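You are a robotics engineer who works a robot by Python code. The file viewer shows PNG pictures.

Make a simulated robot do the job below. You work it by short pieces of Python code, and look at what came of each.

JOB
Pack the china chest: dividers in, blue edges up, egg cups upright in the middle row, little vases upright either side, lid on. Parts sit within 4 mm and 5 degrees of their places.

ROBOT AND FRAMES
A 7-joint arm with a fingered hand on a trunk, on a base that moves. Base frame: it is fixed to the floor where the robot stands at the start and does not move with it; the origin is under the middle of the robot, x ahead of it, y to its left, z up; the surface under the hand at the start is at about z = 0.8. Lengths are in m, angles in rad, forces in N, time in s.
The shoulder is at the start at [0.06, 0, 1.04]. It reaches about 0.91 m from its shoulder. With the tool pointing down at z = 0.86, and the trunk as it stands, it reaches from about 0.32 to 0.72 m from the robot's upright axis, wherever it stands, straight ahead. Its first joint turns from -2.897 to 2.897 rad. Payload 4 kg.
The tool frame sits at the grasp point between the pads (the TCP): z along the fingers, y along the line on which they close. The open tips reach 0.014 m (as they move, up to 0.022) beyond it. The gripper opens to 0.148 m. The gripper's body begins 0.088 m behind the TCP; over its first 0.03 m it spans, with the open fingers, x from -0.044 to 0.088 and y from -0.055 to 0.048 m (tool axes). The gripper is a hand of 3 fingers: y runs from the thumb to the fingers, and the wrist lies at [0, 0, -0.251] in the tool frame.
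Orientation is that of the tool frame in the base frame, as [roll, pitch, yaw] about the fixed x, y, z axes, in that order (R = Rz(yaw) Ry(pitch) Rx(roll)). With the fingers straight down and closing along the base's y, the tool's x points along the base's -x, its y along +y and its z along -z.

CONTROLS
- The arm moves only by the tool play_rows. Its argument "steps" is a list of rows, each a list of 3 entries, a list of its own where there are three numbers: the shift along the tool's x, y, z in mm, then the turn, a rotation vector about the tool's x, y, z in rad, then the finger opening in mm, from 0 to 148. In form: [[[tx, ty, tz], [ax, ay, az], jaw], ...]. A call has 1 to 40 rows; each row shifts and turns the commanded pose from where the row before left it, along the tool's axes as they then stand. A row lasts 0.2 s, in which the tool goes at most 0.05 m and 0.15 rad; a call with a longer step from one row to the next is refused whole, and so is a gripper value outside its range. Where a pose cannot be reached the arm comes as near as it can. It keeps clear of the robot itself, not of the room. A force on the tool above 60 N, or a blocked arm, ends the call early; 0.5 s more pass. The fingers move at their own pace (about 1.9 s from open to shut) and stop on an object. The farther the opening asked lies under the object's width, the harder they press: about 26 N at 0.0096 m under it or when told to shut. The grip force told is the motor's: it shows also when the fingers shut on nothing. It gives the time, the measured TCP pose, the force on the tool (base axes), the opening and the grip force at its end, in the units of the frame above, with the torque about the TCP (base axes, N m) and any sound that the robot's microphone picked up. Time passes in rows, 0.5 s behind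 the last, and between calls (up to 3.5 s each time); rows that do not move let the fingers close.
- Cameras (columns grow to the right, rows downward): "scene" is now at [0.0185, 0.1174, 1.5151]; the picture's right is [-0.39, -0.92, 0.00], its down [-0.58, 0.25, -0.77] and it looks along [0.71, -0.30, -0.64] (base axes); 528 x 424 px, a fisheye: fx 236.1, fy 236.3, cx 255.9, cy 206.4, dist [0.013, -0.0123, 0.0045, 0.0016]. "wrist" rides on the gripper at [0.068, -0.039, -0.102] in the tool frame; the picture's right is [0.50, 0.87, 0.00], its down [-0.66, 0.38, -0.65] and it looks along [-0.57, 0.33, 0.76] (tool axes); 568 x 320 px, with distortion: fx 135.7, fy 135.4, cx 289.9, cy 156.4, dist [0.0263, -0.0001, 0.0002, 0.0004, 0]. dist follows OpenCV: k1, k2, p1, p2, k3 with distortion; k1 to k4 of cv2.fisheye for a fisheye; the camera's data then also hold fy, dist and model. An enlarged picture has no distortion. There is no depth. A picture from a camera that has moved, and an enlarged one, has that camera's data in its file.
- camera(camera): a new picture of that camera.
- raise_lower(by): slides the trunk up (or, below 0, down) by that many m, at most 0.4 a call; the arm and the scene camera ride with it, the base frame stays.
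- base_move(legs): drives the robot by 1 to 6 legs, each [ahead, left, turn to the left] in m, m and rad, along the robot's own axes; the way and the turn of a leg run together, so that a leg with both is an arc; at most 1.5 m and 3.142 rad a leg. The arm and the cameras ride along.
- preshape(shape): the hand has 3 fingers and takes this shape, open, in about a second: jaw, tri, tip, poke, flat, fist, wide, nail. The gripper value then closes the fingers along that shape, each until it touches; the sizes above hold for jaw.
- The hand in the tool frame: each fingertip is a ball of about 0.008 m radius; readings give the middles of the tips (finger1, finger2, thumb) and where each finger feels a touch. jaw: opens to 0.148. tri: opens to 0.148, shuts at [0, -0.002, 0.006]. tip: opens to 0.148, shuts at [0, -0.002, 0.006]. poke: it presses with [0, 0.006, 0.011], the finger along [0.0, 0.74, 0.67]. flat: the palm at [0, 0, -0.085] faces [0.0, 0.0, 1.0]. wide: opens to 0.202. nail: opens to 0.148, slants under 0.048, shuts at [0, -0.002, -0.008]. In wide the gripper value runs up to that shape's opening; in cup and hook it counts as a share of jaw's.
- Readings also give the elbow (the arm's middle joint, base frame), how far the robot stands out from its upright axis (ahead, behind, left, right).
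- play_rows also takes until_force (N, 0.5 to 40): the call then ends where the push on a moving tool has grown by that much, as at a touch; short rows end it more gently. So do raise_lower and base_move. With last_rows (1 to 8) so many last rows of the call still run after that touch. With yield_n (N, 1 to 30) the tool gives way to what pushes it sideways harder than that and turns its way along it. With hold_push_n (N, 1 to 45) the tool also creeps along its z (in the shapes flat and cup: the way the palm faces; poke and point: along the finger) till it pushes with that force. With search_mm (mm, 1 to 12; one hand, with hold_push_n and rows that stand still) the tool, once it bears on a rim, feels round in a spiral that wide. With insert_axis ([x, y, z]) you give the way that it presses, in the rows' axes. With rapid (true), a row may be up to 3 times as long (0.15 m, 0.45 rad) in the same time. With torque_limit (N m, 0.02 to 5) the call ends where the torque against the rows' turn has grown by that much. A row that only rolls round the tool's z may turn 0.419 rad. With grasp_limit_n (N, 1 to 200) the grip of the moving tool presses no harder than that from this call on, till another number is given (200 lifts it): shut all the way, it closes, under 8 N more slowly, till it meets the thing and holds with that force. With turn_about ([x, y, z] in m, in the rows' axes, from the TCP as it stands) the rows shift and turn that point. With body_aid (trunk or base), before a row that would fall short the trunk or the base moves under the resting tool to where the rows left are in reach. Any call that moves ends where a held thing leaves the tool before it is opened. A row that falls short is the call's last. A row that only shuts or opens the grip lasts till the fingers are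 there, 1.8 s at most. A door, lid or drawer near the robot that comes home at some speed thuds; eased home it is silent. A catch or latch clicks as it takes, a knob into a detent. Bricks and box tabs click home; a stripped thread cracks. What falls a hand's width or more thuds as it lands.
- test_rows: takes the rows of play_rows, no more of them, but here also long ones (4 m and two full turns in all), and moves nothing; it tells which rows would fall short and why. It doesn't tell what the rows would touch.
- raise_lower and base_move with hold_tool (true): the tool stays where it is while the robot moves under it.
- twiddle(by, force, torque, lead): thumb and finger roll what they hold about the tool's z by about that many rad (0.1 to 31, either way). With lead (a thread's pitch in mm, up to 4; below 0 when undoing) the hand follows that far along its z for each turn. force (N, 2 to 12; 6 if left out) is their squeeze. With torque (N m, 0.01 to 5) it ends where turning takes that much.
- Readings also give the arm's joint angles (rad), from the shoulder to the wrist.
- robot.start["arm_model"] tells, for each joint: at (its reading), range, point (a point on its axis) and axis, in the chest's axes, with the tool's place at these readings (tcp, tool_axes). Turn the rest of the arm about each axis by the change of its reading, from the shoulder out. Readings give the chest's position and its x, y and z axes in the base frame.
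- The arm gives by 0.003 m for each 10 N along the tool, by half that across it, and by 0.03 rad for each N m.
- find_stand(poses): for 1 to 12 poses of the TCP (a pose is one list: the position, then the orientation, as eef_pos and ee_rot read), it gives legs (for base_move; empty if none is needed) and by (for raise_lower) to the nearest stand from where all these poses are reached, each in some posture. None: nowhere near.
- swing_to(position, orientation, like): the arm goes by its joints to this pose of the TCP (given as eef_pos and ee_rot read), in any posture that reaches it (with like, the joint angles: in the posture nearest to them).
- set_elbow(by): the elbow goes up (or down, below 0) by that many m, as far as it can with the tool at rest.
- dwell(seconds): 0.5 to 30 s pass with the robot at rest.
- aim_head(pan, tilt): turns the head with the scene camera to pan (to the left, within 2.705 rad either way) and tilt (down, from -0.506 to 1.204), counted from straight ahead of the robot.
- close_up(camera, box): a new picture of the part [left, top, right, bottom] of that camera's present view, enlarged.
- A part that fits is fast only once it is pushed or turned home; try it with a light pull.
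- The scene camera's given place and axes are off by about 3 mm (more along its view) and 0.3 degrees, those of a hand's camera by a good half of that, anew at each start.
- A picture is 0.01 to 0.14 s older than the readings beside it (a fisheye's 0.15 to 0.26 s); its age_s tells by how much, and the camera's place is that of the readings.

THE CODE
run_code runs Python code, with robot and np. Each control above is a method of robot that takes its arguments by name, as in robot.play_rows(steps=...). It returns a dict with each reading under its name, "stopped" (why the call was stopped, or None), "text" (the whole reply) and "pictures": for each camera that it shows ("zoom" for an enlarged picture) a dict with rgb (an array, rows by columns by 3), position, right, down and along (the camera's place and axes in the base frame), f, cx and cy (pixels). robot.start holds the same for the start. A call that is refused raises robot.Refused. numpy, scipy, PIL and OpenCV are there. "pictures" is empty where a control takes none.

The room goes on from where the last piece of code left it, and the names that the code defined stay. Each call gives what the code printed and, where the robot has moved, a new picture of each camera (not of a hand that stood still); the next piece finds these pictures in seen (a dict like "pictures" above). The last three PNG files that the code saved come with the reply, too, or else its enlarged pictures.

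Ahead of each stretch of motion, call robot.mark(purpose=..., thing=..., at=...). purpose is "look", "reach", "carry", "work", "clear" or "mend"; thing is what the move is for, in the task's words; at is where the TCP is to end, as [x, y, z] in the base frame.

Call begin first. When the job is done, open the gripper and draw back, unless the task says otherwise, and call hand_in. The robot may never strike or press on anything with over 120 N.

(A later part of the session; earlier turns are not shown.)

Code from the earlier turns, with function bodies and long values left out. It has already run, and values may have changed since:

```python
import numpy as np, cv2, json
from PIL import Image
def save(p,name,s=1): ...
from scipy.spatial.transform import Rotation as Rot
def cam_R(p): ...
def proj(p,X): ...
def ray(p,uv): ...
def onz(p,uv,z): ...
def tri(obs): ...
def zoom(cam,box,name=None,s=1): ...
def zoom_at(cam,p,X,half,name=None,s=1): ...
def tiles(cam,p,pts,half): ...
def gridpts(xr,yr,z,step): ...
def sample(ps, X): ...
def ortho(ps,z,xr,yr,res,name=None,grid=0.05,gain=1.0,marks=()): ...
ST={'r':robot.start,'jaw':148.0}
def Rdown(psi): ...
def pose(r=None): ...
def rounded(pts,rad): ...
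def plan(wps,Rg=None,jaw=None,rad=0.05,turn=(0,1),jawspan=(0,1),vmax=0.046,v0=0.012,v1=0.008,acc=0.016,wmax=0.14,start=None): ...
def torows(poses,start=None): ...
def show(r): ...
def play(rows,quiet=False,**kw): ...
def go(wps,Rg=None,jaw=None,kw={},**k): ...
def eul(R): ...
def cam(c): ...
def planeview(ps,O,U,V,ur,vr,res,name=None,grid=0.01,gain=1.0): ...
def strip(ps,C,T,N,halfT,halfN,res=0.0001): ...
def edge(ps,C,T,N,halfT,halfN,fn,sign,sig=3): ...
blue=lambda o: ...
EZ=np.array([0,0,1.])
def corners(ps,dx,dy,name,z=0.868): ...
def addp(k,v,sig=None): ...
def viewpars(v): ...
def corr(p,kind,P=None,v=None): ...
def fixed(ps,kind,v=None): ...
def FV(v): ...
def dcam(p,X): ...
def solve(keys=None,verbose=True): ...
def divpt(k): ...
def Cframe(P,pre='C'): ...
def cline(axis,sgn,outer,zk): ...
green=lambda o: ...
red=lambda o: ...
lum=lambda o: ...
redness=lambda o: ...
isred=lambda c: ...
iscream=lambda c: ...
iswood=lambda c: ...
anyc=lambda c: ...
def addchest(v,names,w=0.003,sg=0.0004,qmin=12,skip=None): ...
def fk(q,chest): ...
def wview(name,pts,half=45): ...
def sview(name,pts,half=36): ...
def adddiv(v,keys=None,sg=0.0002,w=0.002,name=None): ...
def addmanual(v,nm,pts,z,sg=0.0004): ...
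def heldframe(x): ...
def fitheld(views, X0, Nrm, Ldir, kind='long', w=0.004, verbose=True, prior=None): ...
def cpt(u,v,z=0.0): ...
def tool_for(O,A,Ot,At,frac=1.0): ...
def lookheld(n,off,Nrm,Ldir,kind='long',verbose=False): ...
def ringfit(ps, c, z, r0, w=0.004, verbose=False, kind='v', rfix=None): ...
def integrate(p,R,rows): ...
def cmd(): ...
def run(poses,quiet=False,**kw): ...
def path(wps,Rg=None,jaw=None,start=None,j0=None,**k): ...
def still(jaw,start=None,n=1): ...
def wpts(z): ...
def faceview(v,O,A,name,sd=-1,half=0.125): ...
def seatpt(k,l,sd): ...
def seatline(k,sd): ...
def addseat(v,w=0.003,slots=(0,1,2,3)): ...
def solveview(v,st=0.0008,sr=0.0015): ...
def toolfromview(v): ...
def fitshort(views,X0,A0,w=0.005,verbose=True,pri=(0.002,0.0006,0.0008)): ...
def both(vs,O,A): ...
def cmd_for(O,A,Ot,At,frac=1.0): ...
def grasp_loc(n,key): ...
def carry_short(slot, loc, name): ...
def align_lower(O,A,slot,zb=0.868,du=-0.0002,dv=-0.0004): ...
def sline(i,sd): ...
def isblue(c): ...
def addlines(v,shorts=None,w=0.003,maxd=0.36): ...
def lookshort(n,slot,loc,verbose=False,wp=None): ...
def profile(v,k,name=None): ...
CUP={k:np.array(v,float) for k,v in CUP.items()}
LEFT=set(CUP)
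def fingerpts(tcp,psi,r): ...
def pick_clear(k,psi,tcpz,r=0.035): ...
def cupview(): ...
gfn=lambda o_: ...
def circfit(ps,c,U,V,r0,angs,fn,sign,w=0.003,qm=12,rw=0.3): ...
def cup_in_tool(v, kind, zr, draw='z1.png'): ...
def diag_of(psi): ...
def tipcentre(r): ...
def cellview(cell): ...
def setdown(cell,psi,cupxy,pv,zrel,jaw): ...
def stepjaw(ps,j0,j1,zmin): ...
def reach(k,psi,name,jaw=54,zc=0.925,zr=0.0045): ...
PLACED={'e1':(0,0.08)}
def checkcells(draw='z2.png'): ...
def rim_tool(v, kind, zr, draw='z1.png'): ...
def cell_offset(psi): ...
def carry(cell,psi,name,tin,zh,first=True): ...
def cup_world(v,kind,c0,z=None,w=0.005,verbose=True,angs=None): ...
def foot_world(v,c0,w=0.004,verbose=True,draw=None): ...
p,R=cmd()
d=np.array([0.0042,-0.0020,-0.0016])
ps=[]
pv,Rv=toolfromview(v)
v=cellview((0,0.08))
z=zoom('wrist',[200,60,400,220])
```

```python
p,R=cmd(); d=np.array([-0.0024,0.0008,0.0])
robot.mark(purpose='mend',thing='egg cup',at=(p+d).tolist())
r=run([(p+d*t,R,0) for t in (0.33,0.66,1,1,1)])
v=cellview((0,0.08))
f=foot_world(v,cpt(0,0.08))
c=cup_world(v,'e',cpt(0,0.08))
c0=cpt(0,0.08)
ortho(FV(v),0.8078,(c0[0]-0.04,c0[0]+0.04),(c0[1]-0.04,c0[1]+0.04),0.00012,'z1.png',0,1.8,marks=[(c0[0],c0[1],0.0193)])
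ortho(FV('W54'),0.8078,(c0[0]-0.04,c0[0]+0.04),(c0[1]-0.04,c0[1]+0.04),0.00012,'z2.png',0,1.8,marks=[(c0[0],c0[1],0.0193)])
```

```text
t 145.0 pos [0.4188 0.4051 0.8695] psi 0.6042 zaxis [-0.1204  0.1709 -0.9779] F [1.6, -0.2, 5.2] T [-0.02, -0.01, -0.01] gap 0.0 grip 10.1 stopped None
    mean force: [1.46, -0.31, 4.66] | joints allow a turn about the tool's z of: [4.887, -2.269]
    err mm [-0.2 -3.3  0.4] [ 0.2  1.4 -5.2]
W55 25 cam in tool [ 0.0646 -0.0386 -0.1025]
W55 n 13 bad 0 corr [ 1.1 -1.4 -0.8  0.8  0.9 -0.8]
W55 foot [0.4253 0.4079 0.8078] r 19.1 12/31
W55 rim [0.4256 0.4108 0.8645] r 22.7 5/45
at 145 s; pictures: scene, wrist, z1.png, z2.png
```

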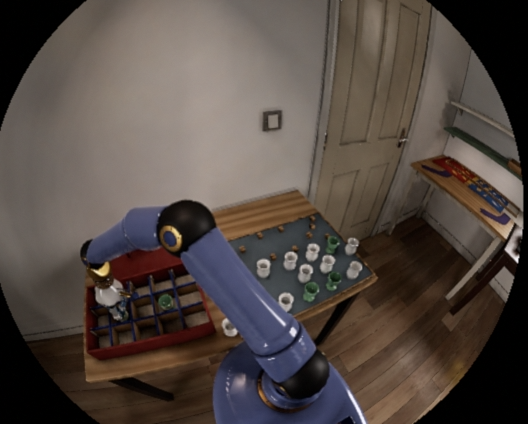

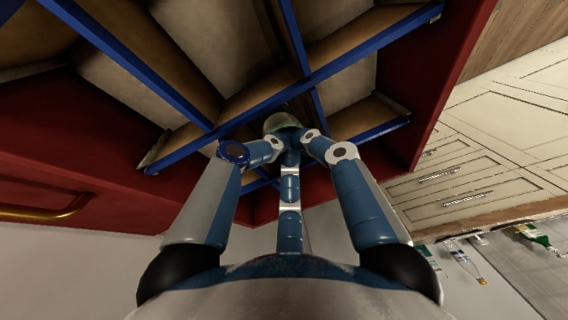

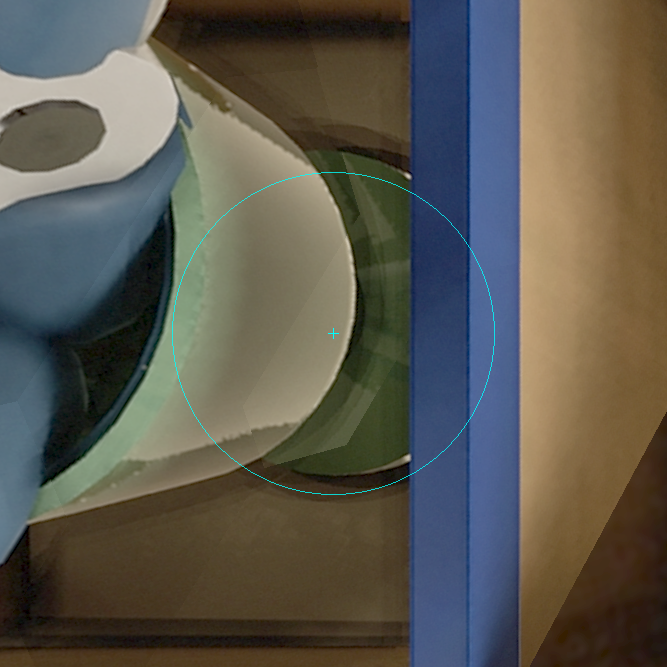

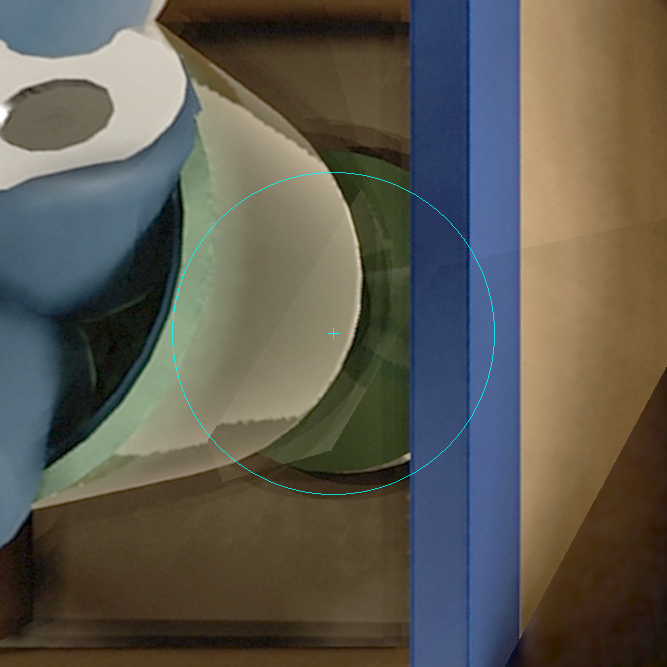

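```python
p,R=cmd(); robot.mark(purpose='clear',thing='egg cup',at=[0.4235,0.4065,0.885])
a=p+np.array([0.0022,-0.0008,0]); b=p+np.array([0.0042,-0.0016,0.0005])
r=run([(a,R,0),(b,R,0),(b+[0.0003,-0.0003,0.002],R,0),(b+[0.0006,-0.0006,0.006],R,0),(b+[0.001,-0.001,0.014],R,0)])
for k in ('e3','e4','e5'):
    print(k,CUP[k],[(ps_,round(pick_clear(k,np.radians(ps_),CUP[k][2]+0.003)*1000,1)) for ps_ in range(-180,46,15)])
r=reach('e3',0,'egg cup',zr=0.003)
v=checkcells('z2.png')
w=cupview(); t=rim_tool(w,'e',0.003); print(tipcentre(ST['r']))
cup_in_tool(w,'e',0.003)
```

```text
t 146.5 pos [0.4256 0.4052 0.8825] psi 0.6017 zaxis [-0.1211  0.1692 -0.9781] F [-1.2, -0.2, 0.1] T [-0.03, -0.02, 0.01] gap 0.0 grip 9.7 stopped None
    joints allow a turn about the tool's z of: [4.887, -2.269]
    err mm [ 1.4 -0.6 -1.1] [-1.8  2.5 -7.2]
e3 [ 0.295  -0.2049  0.8645] [(-180, np.float64(4.3)), (-165, np.float64(1.8)), (-150, np.float64(4.9)), (-135, np.float64(12.7)), (-120, np.float64(21.4)), (-105, np.float64(23.9)), (-90, np.float64(21.5)), (-75, np.float64(11.7)), (-60, np.float64(4.3)), (-45, np.float64(1.8)), (-30, np.float64(4.9)), (-15, np.float64(12.7)), (0, np.float64(21.4)), (15, np.float64(23.9)), (30, np.float64(21.5)), (45, np.float64(11.7))]
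e4 [ 0.2952 -0.2993  0.8645] [(-180, np.float64(4.1)), (-165, np.float64(1.6)), (-150, np.float64(4.9)), (-135, np.float64(12.7)), (-120, np.float64(21.3)), (-105, np.float64(23.9)), (-90, np.float64(21.3)), (-75, np.float64(11.4)), (-60, np.float64(4.1)), (-45, np.float64(1.6)), (-30, np.float64(4.9)), (-15, np.float64(12.7)), (0, np.float64(21.3)), (15, np.float64(23.9)), (30, np.float64(21.3)), (45, np.float64(11.4))]
e5 [ 0.4347 -0.3936  0.8645] [(-180, np.float64(16.6)), (-165, np.float64(9.9)), (-150, np.float64(8.2)), (-135, np.float64(12.1)), (-120, np.float64(20.2)), (-105, np.float64(30.4)), (-90, np.float64(30.2)), (-75, np.float64(22.9)), (-60, np.float64(16.6)), (-45, np.float64(9.9)), (-30, np.float64(8.2)), (-15, np.float64(12.1)), (0, np.float64(20.2)), (15, np.float64(30.4)), (30, np.float64(30.2)), (45, np.float64(22.9))]
t 150.7 pos [ 0.2908 -0.2038  0.8661] psi 0.0026 zaxis [-0.002   0.0046 -1.    ] F [0.7, -0.6, 0.2] T [0.02, 0.01, -0.03] gap 0.0538 grip 0.1 stopped None
    joints allow a turn about the tool's z of: [6.283, -0.873]
    err mm [-4.2  1.1 -1.4] [4.6 2.  2.6]
S56 n 44 bad 0 corr [ 0.4 -0.1 -0.2  0.1 -0.  -0.2]
e1 (0, 0.08) off mm [ 1.1 -2.3] r 23.4 28/28
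e2 (0, -0.08) off mm [ 1.5 -2. ] r 23.3 28/28
W57 7 cam in tool [ 0.065  -0.0389 -0.1023]
rim (by radius) in tool [-1.1 -1.3  1.2] r 23.15 32/38 world [ 0.2948 -0.2049  0.8655]
(array([ 5.00000000e-05, -3.75862069e-04]), np.float64(0.034640055246308435))
rim in tool [-2.3 -0.5  3. ] r 23.09 31/38 world [ 0.296  -0.2041  0.8637]
foot in tool [-1.5 -1.7 59.5] r 18.4 17/27 world [ 0.295  -0.2049  0.8072]
at 151 s; pictures: scene, wrist, z2.png, z1.png
```

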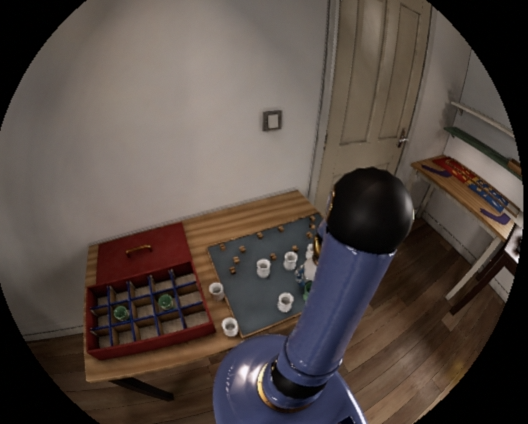

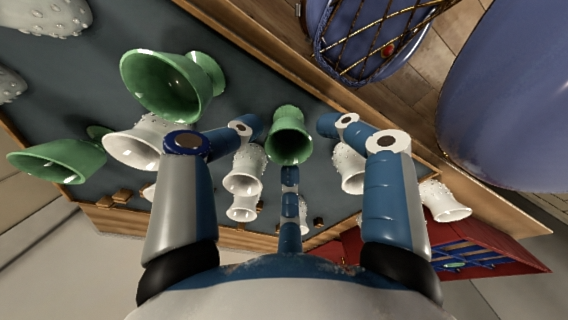

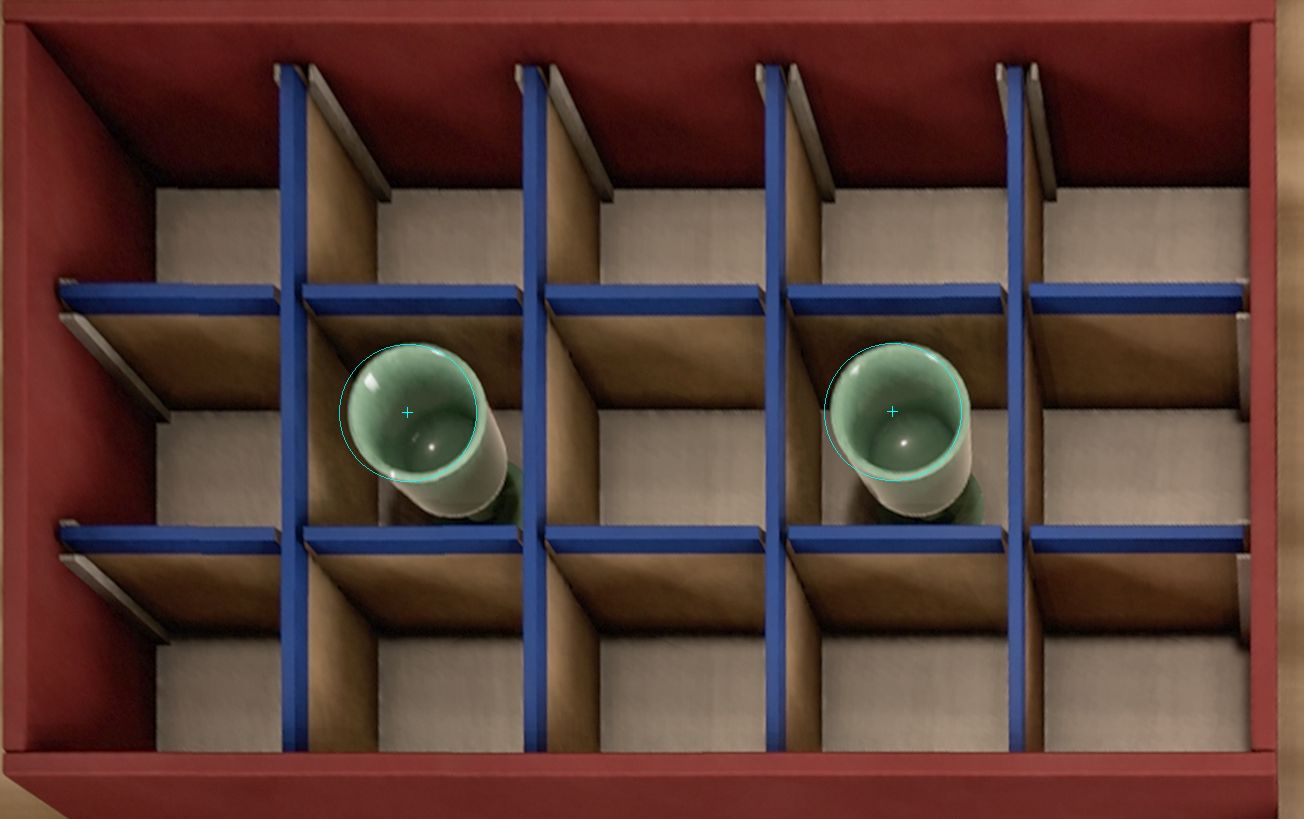

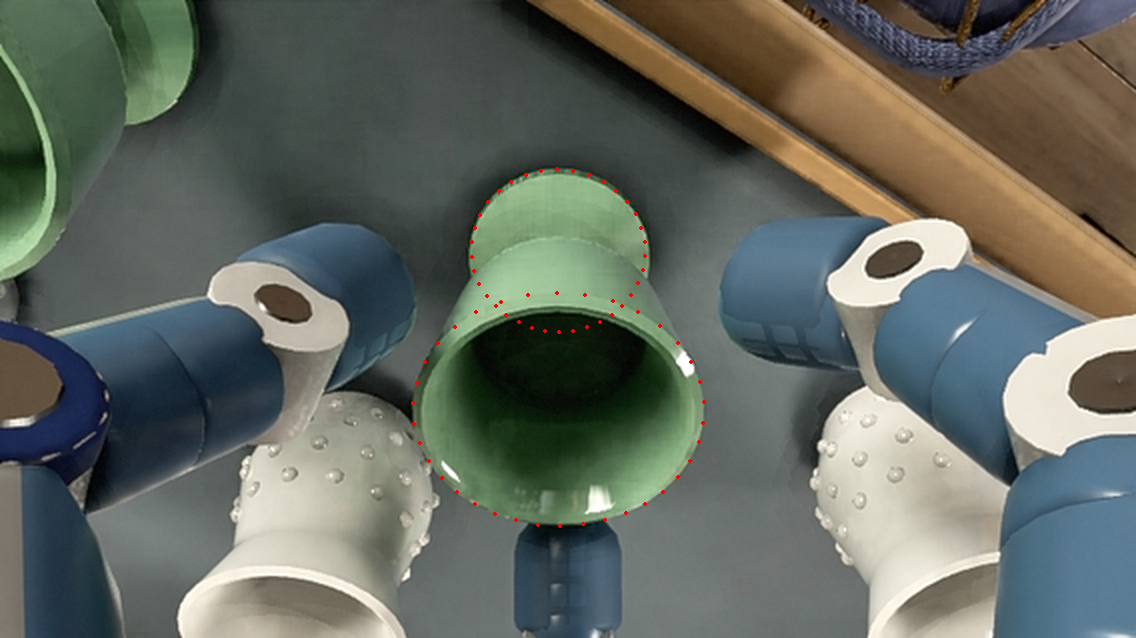

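```python
def grip(d,lim=10):
    p,R=cmd(); q=p+np.array(d)
    r=run([(p+0.7*np.array(d),R,50),(q,R,30),(q,R,30)],grasp_limit_n=lim)
    print([l for l in r['text'].split('\n') if 'touch' in l or 'fingertips' in l]); return r
r=grip([0.0012,-0.0011,0.0008])
w=cupview(); t=rim_tool(w,'e',0.003); print(tipcentre(ST['r'])); _=cup_in_tool(w,'e',t[2])
```

```text
t 151.8 pos [ 0.2942 -0.2042  0.8662] psi 0.0026 zaxis [-0.001   0.0026 -1.    ] F [-0.5, -0.3, 1.0] T [0.01, 0.04, 0.03] gap 0.0426 grip 9.6 stopped None
    touch: [[0.0182, 0.0119, 0.0039], [-0.0179, 0.0104, 0.0034], [0.0, -0.0217, 0.0039]] | joints allow a turn about the tool's z of: [6.283, -0.873]
    err mm [-1.4  1.6 -1.9] [1.9 0.7 2.2]
['fingertips: [[0.0242, 0.0135, 0.0048], [-0.0237, 0.0127, 0.0041], [-0.0003, -0.027, 0.005]]', 'touch: [[0.0182, 0.0119, 0.0039], [-0.0179, 0.0104, 0.0034], [0.0, -0.0217, 0.0039]]']
W58 7 cam in tool [ 0.0656 -0.04   -0.1019]
rim (by radius) in tool [ 1.4 -0.4  0.5] r 23.32 33/38 world [ 0.2953 -0.2055  0.866 ]
(array([0.00046549, 0.00019742]), np.float64(0.027208188982683273))
rim in tool [ 1.3 -0.3  0.5] r 22.68 25/38 world [ 0.2953 -0.2054  0.866 ]
foot in tool [ 0.3 -0.4 57. ] r 18.98 17/27 world [ 0.2963 -0.2053  0.8095]
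at 152 s; pictures: scene, wrist, z1.png
```

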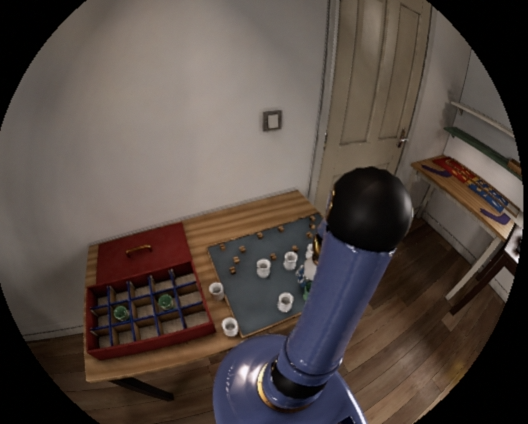

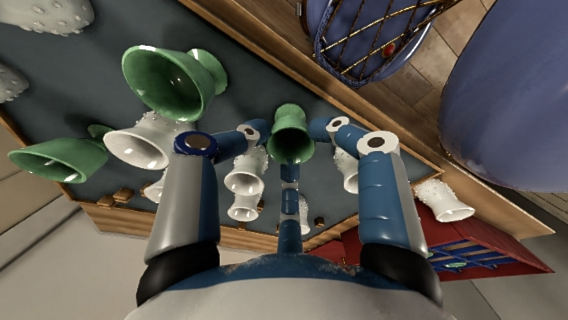

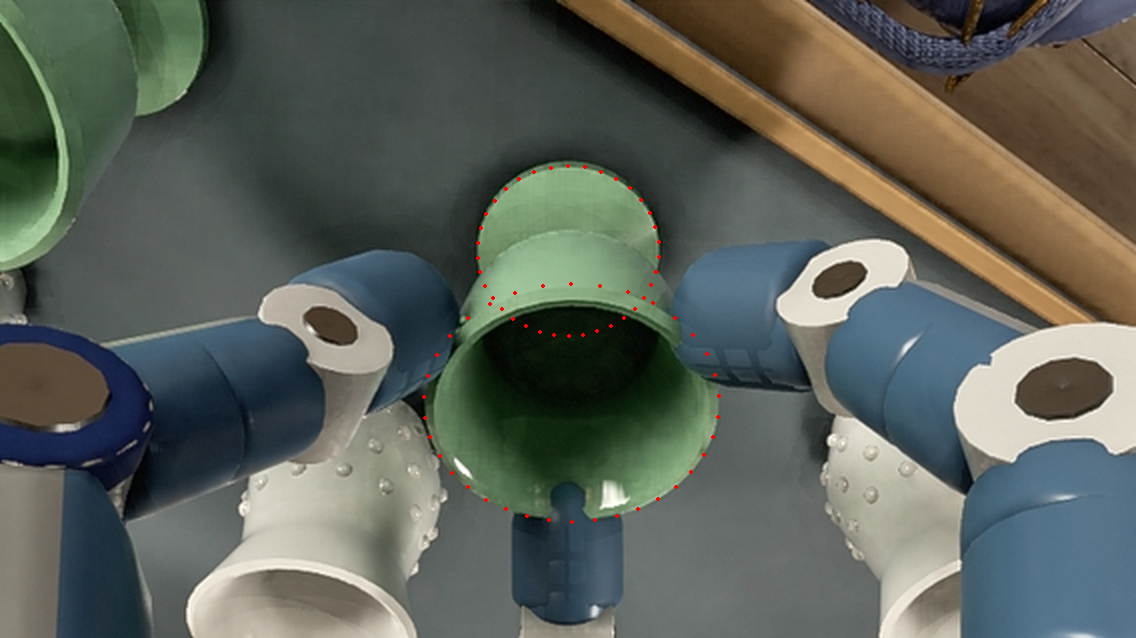

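```python
r=carry((0,0.16),0,'egg cup',np.array([0.0008,-0.0004,0]),0.879)
print([l for l in r['text'].split('\n') if 'touch' in l or 'fingertips' in l])
v=cellview((0,0.16)); pv,Rv=toolfromview(v); print('tool by view',np.round(pv,4),'cell',np.round(cpt(0,0.16),4))
t=rim_tool(v,'e',0.001); o=cup_in_tool(v,'e',t[2]); print(tipcentre(r))
```

```text
t 157.1 pos [0.426  0.4882 0.8801] psi 0.0026 zaxis [-0.001   0.0026 -1.    ] F [0.4, -0.2, -0.8] T [0.0, -0.01, -0.02] gap 0.0419 grip 10.4 stopped None
    touch: [[0.0185, 0.011, 0.0041], [-0.0189, 0.0111, 0.0039], [-0.0006, -0.0217, 0.0045]] | joints allow a turn about the tool's z of: [3.665, -2.793]
    err mm [1.5 1.6 1.1] [2.6 1.  0.7]
['fingertips: [[0.0227, 0.0127, 0.0047], [-0.0237, 0.0127, 0.0041], [-0.0003, -0.027, 0.005]]', 'touch: [[0.0185, 0.011, 0.0041], [-0.0189, 0.0111, 0.0039], [-0.0006, -0.0217, 0.0045]]']
W59 19 cam in tool [ 0.0676 -0.0404 -0.1013]
W59 n 14 bad 0 corr [ 0.9 -0.1 -0.6 -0.  -0.5  0.4]
tool by view [0.4255 0.4875 0.8802] cell [0.4237 0.4855 0.    ]
rim (by radius) in tool [ 0.7 -0.6 -0.4] r 23.09 32/38 world [0.4248 0.4869 0.8807]
rim in tool [ 0.9 -0.6 -0.4] r 22.72 24/38 world [0.4247 0.4869 0.8807]
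foot in tool [ 0.7 -1.  56.1] r 18.66 24/27 world [0.4248 0.4867 0.8242]
(array([-0.0005    , -0.00037166]), np.float64(0.026629088600452582))
at 157 s; pictures: scene, wrist, z1.png
```

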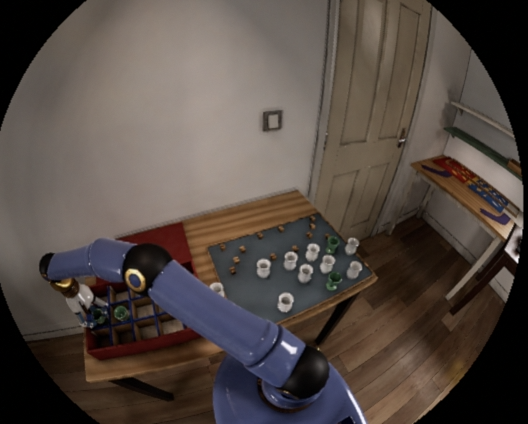

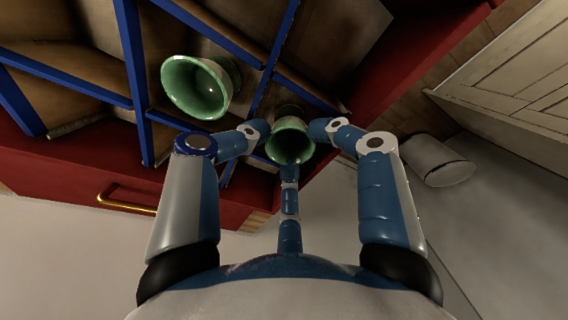

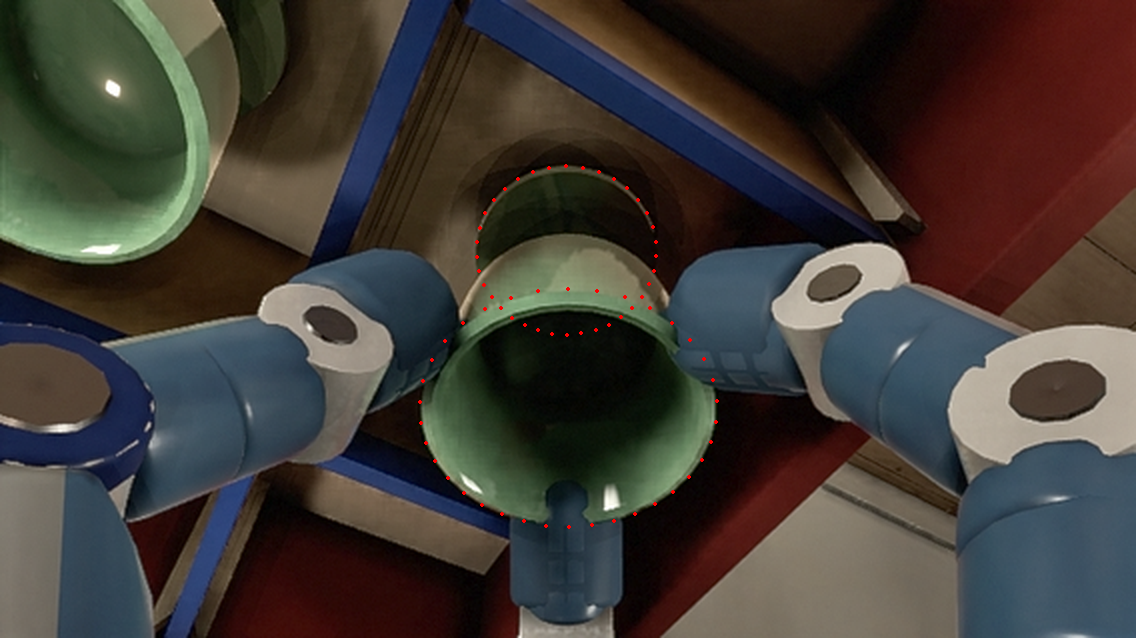

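```python
def letgo(cell,psi,name,cupxy,pv,zrel,jaw=55,up=0.02):
    c=cpt(*cell)+cell_offset(psi); p,R=cmd()
    d=np.r_[(c-cupxy)[:2],zrel-pv[2]]; print('shift',np.round(d*1000,1)); q=p+d
    r=run([(p+d*np.array([0.65,0.65,0.35]),R,30),(p+d*np.array([1,1,0.78]),R,30),(q,R,30),(q,R,30)])
    print([l for l in r['text'].split('\n') if 'touch' in l]); return r
def release(name,jaw=55,up=0.02):
    q,R=cmd(); robot.mark(purpose='clear',thing=name,at=(q+EZ*up).tolist())
    return run([(q+EZ*0.0003,R,jaw),(q+EZ*0.002,R,jaw),(q+EZ*0.008,R,jaw),(q+EZ*up,R,jaw)])
r=letgo((0,0.16),0,'egg cup',np.array([0.4248,0.4868,0]),pv,0.8708)
v=cellview((0,0.16)); pv,Rv=toolfromview(v); print('tool by view',np.round(pv,4),'cell',np.round(cpt(0,0.16),4))
t=rim_tool(v,'e',0.001); o=cup_in_tool(v,'e',t[2])
```

```text
shift [-1.1 -0.6 -9.4]
t 158.0 pos [0.4261 0.4864 0.8688] psi 0.0016 zaxis [-1.e-03  6.e-04 -1.e+00] F [-0.7, 0.6, -0.1] T [0.02, -0.01, -0.01] gap 0.0419 grip 10.4 stopped None
    touch: [[0.0178, 0.0113, 0.0044], [-0.0195, 0.0109, 0.0037], [-0.0015, -0.0215, 0.0038]] | joints allow a turn about the tool's z of: [3.665, -2.793]
    err mm [ 2.5  0.2 -0.9] [ 0.2  0.9 -0.4]
['touch: [[0.0178, 0.0113, 0.0044], [-0.0195, 0.0109, 0.0037], [-0.0015, -0.0215, 0.0038]]']
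W60 18 cam in tool [ 0.0664 -0.0388 -0.1038]
W60 n 12 bad 0 corr [ 0.4 -1.1 -0.4  0.5 -0.3  0.2]
tool by view [0.4262 0.4865 0.8703] cell [0.4237 0.4855 0.    ]
rim (by radius) in tool [ 1.  -0.9 -0.5] r 23.1 32/38 world [0.4252 0.4856 0.8708]
rim in tool [ 1.1 -0.9 -0.5] r 22.74 28/38 world [0.4252 0.4856 0.8708]
foot in tool [ 0.8 -1.1 56. ] r 18.62 25/27 world [0.4252 0.4856 0.8143]
at 158 s; pictures: scene, wrist, z1.png
```

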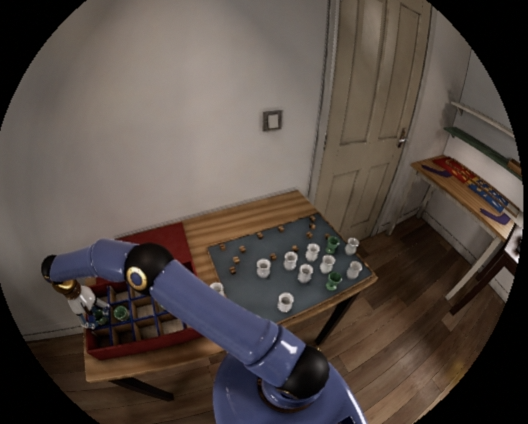

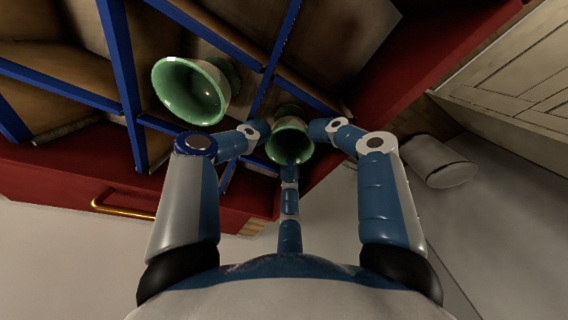

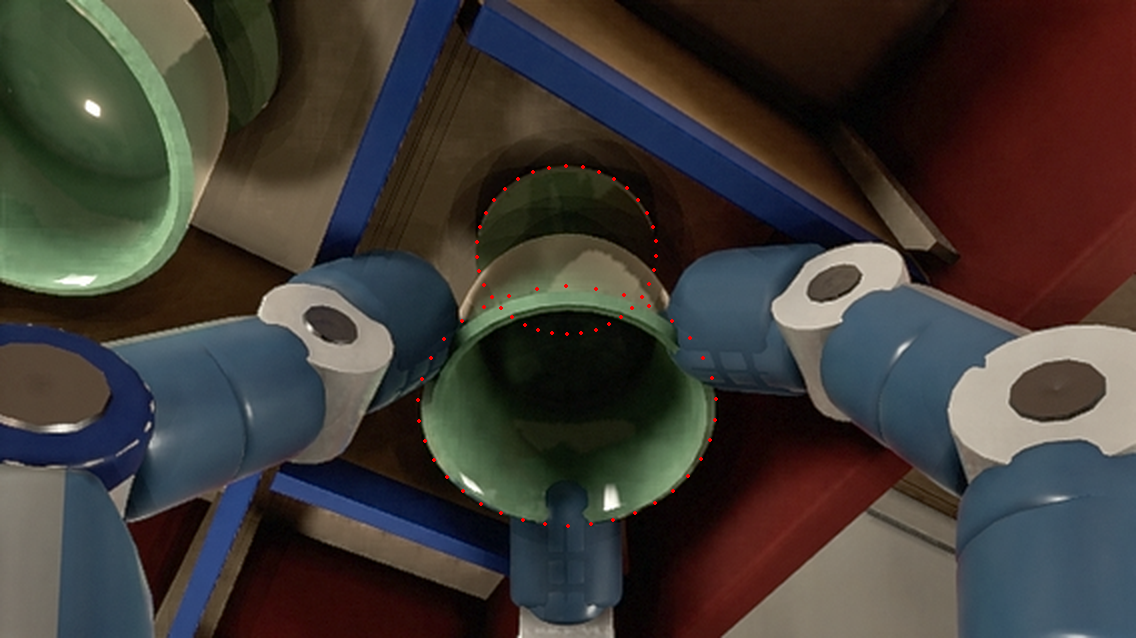

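```python
def release(name,d=(0,0,0),jaw=55,up=0.02):
    p,R=cmd(); q=p+np.array(d); robot.mark(purpose='clear',thing=name,at=(q+EZ*up).tolist())
    pre=[(q,R,30),(q,R,30)] if np.linalg.norm(d)>0 else []
    return run(pre+[(q+EZ*0.0003,R,jaw),(q+EZ*0.002,R,jaw),(q+EZ*0.008,R,jaw),(q+EZ*up,R,jaw)])
r=release('egg cup',(-0.0014,0.0004,0.0003))
PLACED['e3']=(0,0.16); LEFT.remove('e3')
v=cellview((0,0.16)); c=cup_world(v,'e',cpt(0,0.16)); f=foot_world(v,cpt(0,0.16),draw='z1.png'); print(cpt(0,0.16))
```

```text
t 160.5 pos [0.4242 0.4852 0.8886] psi 0.0016 zaxis [-0.001   0.0026 -1.    ] F [-0.7, 0.2, 0.6] T [-0.02, -0.02, 0.01] gap 0.0603 grip 0.1 stopped None
    joints allow a turn about the tool's z of: [3.665, -2.793]
    err mm [ 1.6 -1.4 -1.3] [ 2.2  0.7 -0.3]
W61 19 cam in tool [ 0.0677 -0.0393 -0.1018]
W61 n 15 bad 0 corr [-0.4 -0.3 -1.1  0.  -0.4 -0.7]
W61 rim [0.4267 0.4887 0.8645] r 22.5 42/45
W61 foot [0.4271 0.4902 0.8078] r 19.8 24/31
[0.42367987 0.48545439 0.        ]
at 160 s; pictures: scene, wrist, z1.png
```

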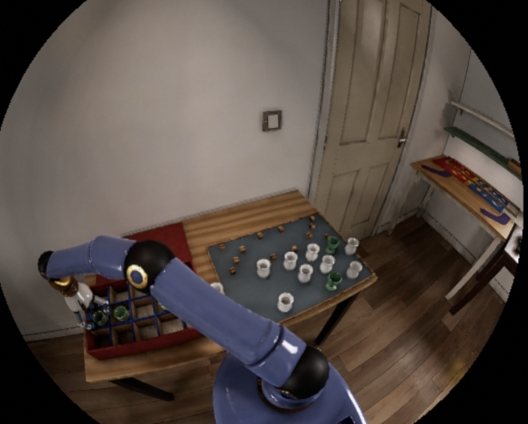

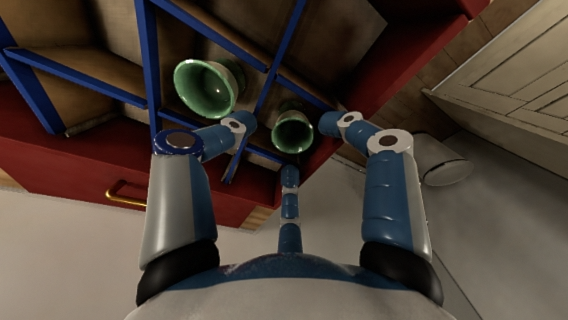

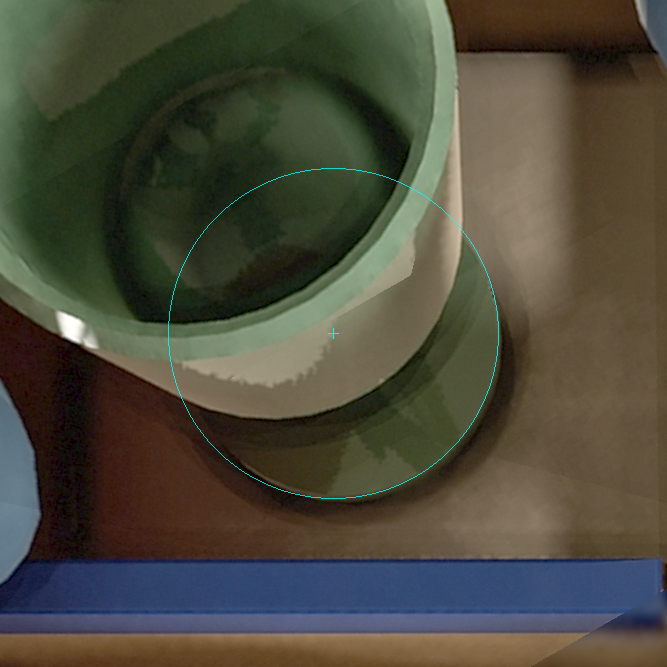

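```python
pv,Rv=toolfromview(v); print(np.round(pv,4),np.round(cmd()[0],4),tipcentre(ST['r']),ST['r']['fingertips'])
c=cpt(0,0.16); p,R=cmd()
off=p-pv   # command minus actual
a=c+np.array([0.0008,0.0014,0.8762])+off; b=c+np.array([-0.0003,-0.0003,0.8758])+off
robot.mark(purpose='mend',thing='egg cup',at=(b-off).tolist())
r=run([(p+(a-p)*np.array([0.7,0.7,0.2]),R,49),(p+(a-p)*np.array([1,1,0.55]),R,49),(p+(a-p)*np.array([1,1,0.85]),R,49),(a,R,49),(a,R,49)])
print(tipcentre(r),r['fingertips'])
v=cellview((0,0.16)); pv,Rv=toolfromview(v); print('tool',np.round(pv,4)); c_=cup_world(v,'e',cpt(0,0.16)+[0.003,0.003,0]); f=foot_world(v,cpt(0,0.16)); 
z=zoom('wrist',[225,75,355,185],'z1.png',2)
```

```text
[0.4239 0.4844 0.8895] [0.4228 0.4864 0.8897] (array([-0.00124854, -0.00200906]), np.float64(0.03860026837124334)) [[0.0317, 0.0181, 0.0053], [-0.0335, 0.0192, 0.006], [-0.0004, -0.0406, 0.0061]]
t 162.0 pos [0.4259 0.4877 0.8762] psi 0.0036 zaxis [ 0.001   0.0026 -1.    ] F [-0.9, 0.2, -0.5] T [0.04, 0.0, 0.01] gap 0.0486 grip 0.0 stopped None
    joints allow a turn about the tool's z of: [3.665, -2.793]
    err mm [ 2.5 -1.2 -0.2] [ 1.9 -1.4  1.7]
(array([0.00106087, 0.00055672]), np.float64(0.03268104795060243)) [[0.0297, 0.0163, 0.0068], [-0.0279, 0.0157, 0.0049], [-0.0002, -0.0321, 0.0067]]
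W62 18 cam in tool [ 0.0675 -0.0383 -0.1021]
W62 n 12 bad 0 corr [-0.1 -0.4 -1.2  0.2 -0.1 -0.7]
tool [0.4252 0.4877 0.8771]
W62 rim [0.4267 0.489  0.8645] r 22.5 36/45
W62 foot [0.4272 0.4906 0.8078] r 20.0 24/31
at 162 s; pictures: scene, wrist, z1.png
```

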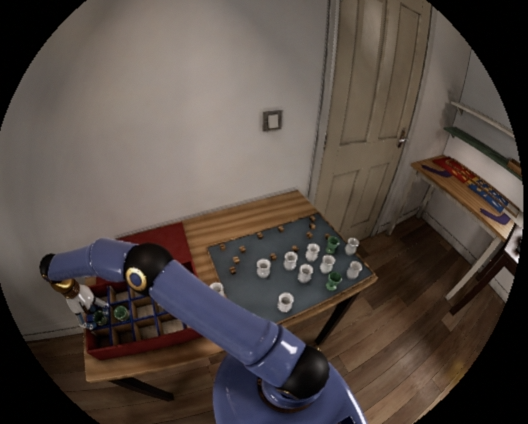

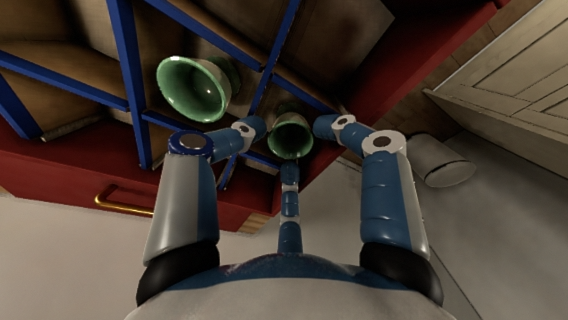

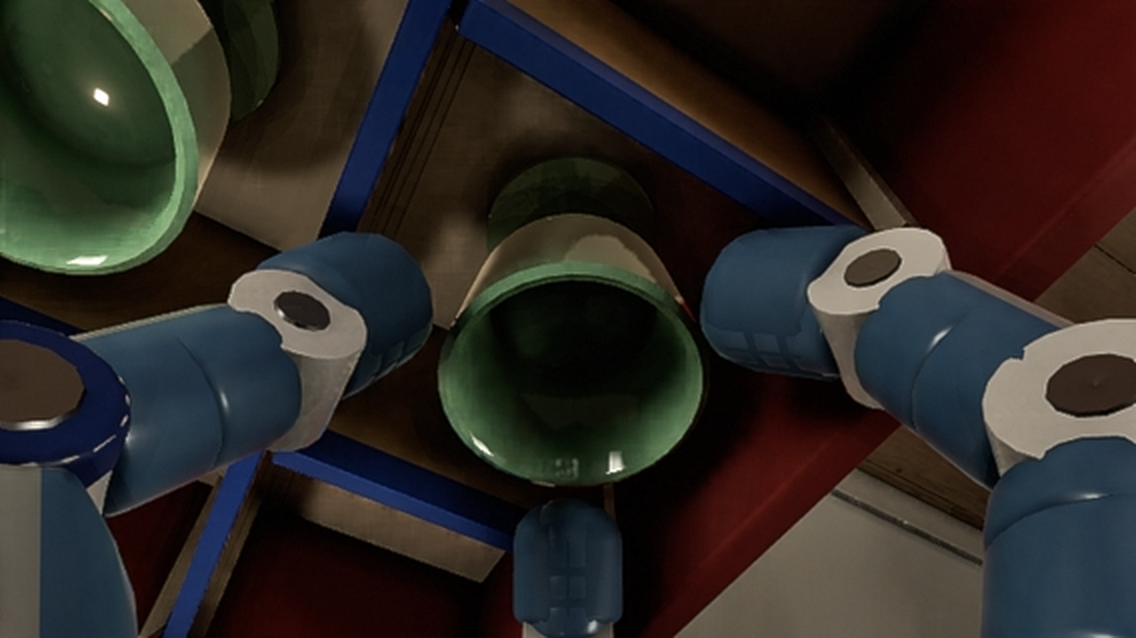

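```python
p,R=cmd(); d=c+np.array([-0.0003,-0.0003,0.8756])-pv; print(np.round(d*1000,1))
r=run([(p+d*np.array([0.4,0.4,0.7]),R,49),(p+d*0.8,R,45),(p+d,R,41.5),(p+d,R,38),(p+d,R,38)])
print(tipcentre(r),r['fingertips'])
v=cellview((0,0.16)); pv,Rv=toolfromview(v); print('tool',np.round(pv,4)); c_=cup_world(v,'e',cpt(0,0.16)+[0.001,0.001,0]); f=foot_world(v,cpt(0,0.16)); 
z=zoom('wrist',[225,75,355,185],'z1.png',2)
```

```text
[-1.9 -2.6 -1.5]
t 163.7 pos [0.4226 0.4858 0.8758] psi 0.0046 zaxis [ 0.001   0.0046 -1.    ] F [0.7, 0.6, 3.9] T [0.05, -0.05, -0.01] gap 0.0372 grip 2.9 stopped None
    mean force: [0.62, 0.89, 2.8] | touch: [[0.0175, 0.0117, 0.0131], [-0.0186, 0.0129, 0.0121], [-0.0004, -0.021, 0.0123]] | joints allow a turn about the tool's z of: [3.665, -2.793]
    err mm [ 0.7 -0.3  1. ] [ 3.6 -1.2  2.5]
(array([-0.00074979,  0.00170904]), np.float64(0.023428299509163787)) [[0.0212, 0.0099, 0.0037], [-0.0223, 0.0109, 0.0046], [0.0002, -0.0217, 0.0041]]
W63 19 cam in tool [ 0.0656 -0.0385 -0.102 ]
W63 n 13 bad 0 corr [ 0.8 -1.3 -0.7  0.6  0.5 -0.4]
tool [0.4235 0.4861 0.8759]
W63 rim [0.4245 0.4857 0.8645] r 22.4 23/45
W63 foot [0.4244 0.4869 0.8078] r 19.5 22/31
at 164 s; pictures: scene, wrist, z1.png
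```

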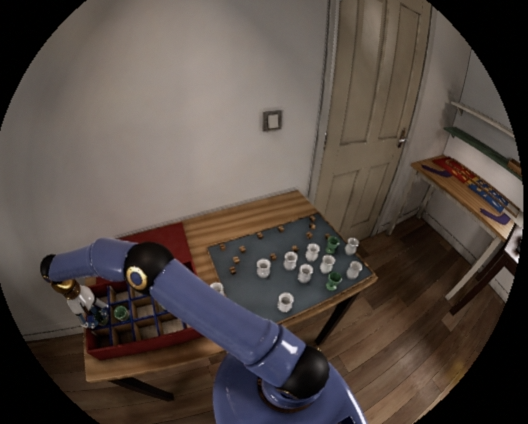

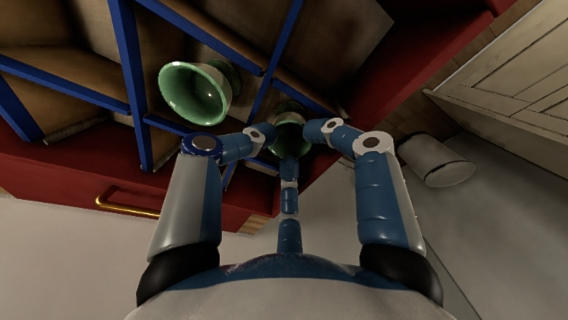

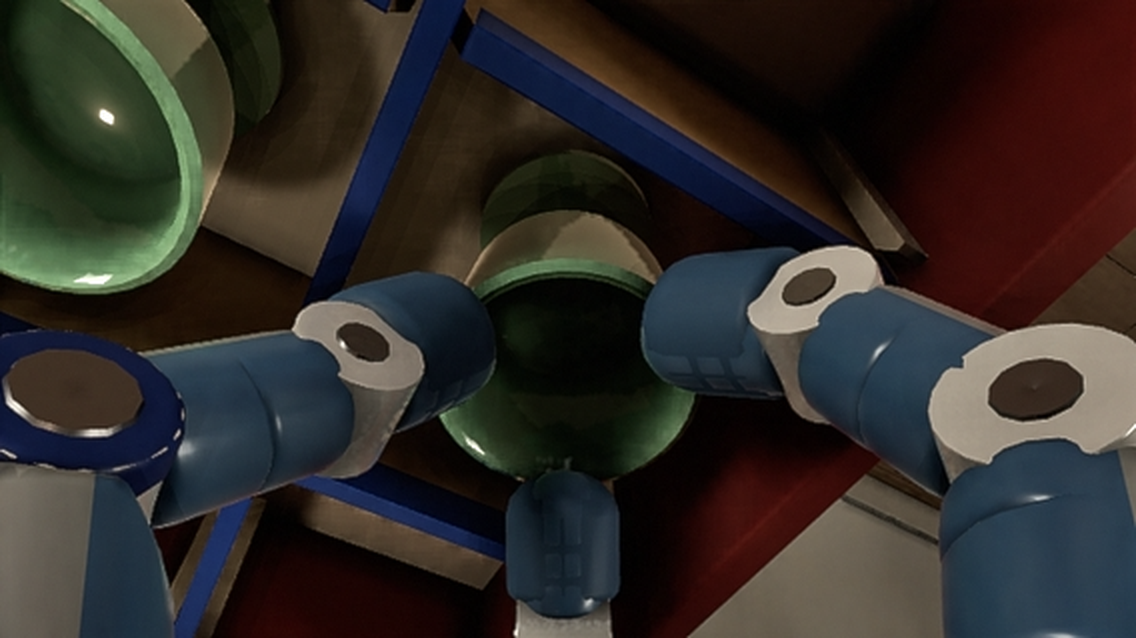

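```python
ST['jaw']=38
r=reach('e4',0,'egg cup',zr=0.0035)
v=checkcells('z2.png')
w=cupview(); t=rim_tool(w,'e',0.003); print(tipcentre(ST['r']))
_=cup_in_tool(w,'e',t[2])
```

```text
t 168.8 pos [ 0.2914 -0.2965  0.8662] psi -0.0056 zaxis [ 0.003   0.0036 -1.    ] F [-0.1, -0.2, 0.4] T [-0.02, -0.03, -0.01] gap 0.0546 grip 0.1 stopped None
    joints allow a turn about the tool's z of: [6.283, -1.571]
    err mm [-3.8  2.8 -1.8] [ 3.6 -3.  -5.6]
S64 n 44 bad 0 corr [ 0.3 -0.2 -0.   0.3 -0.  -0.2]
e1 (0, 0.08) off mm [ 1.2 -2.4] r 23.4 28/28
e2 (0, -0.08) off mm [ 1.6 -2.1] r 23.4 28/28
e3 (0, 0.16) off mm [0.2 0.4] r 23.4 27/28
W65 7 cam in tool [ 0.0675 -0.039  -0.1039]
rim (by radius) in tool [-3.8 -3.2  3.7] r 22.59 27/38 world [ 0.2955 -0.3     0.8646]
(array([-0.00035998, -0.00073451]), np.float64(0.03486646178328214))
rim in tool [-3.6 -3.4  3.7] r 22.9 34/38 world [ 0.2954 -0.3002  0.8646]
foot in tool [-4.2 -3.5 60.2] r 19.17 20/27 world [ 0.2961 -0.3001  0.8081]
at 169 s; pictures: scene, wrist, z2.png, z1.png
```

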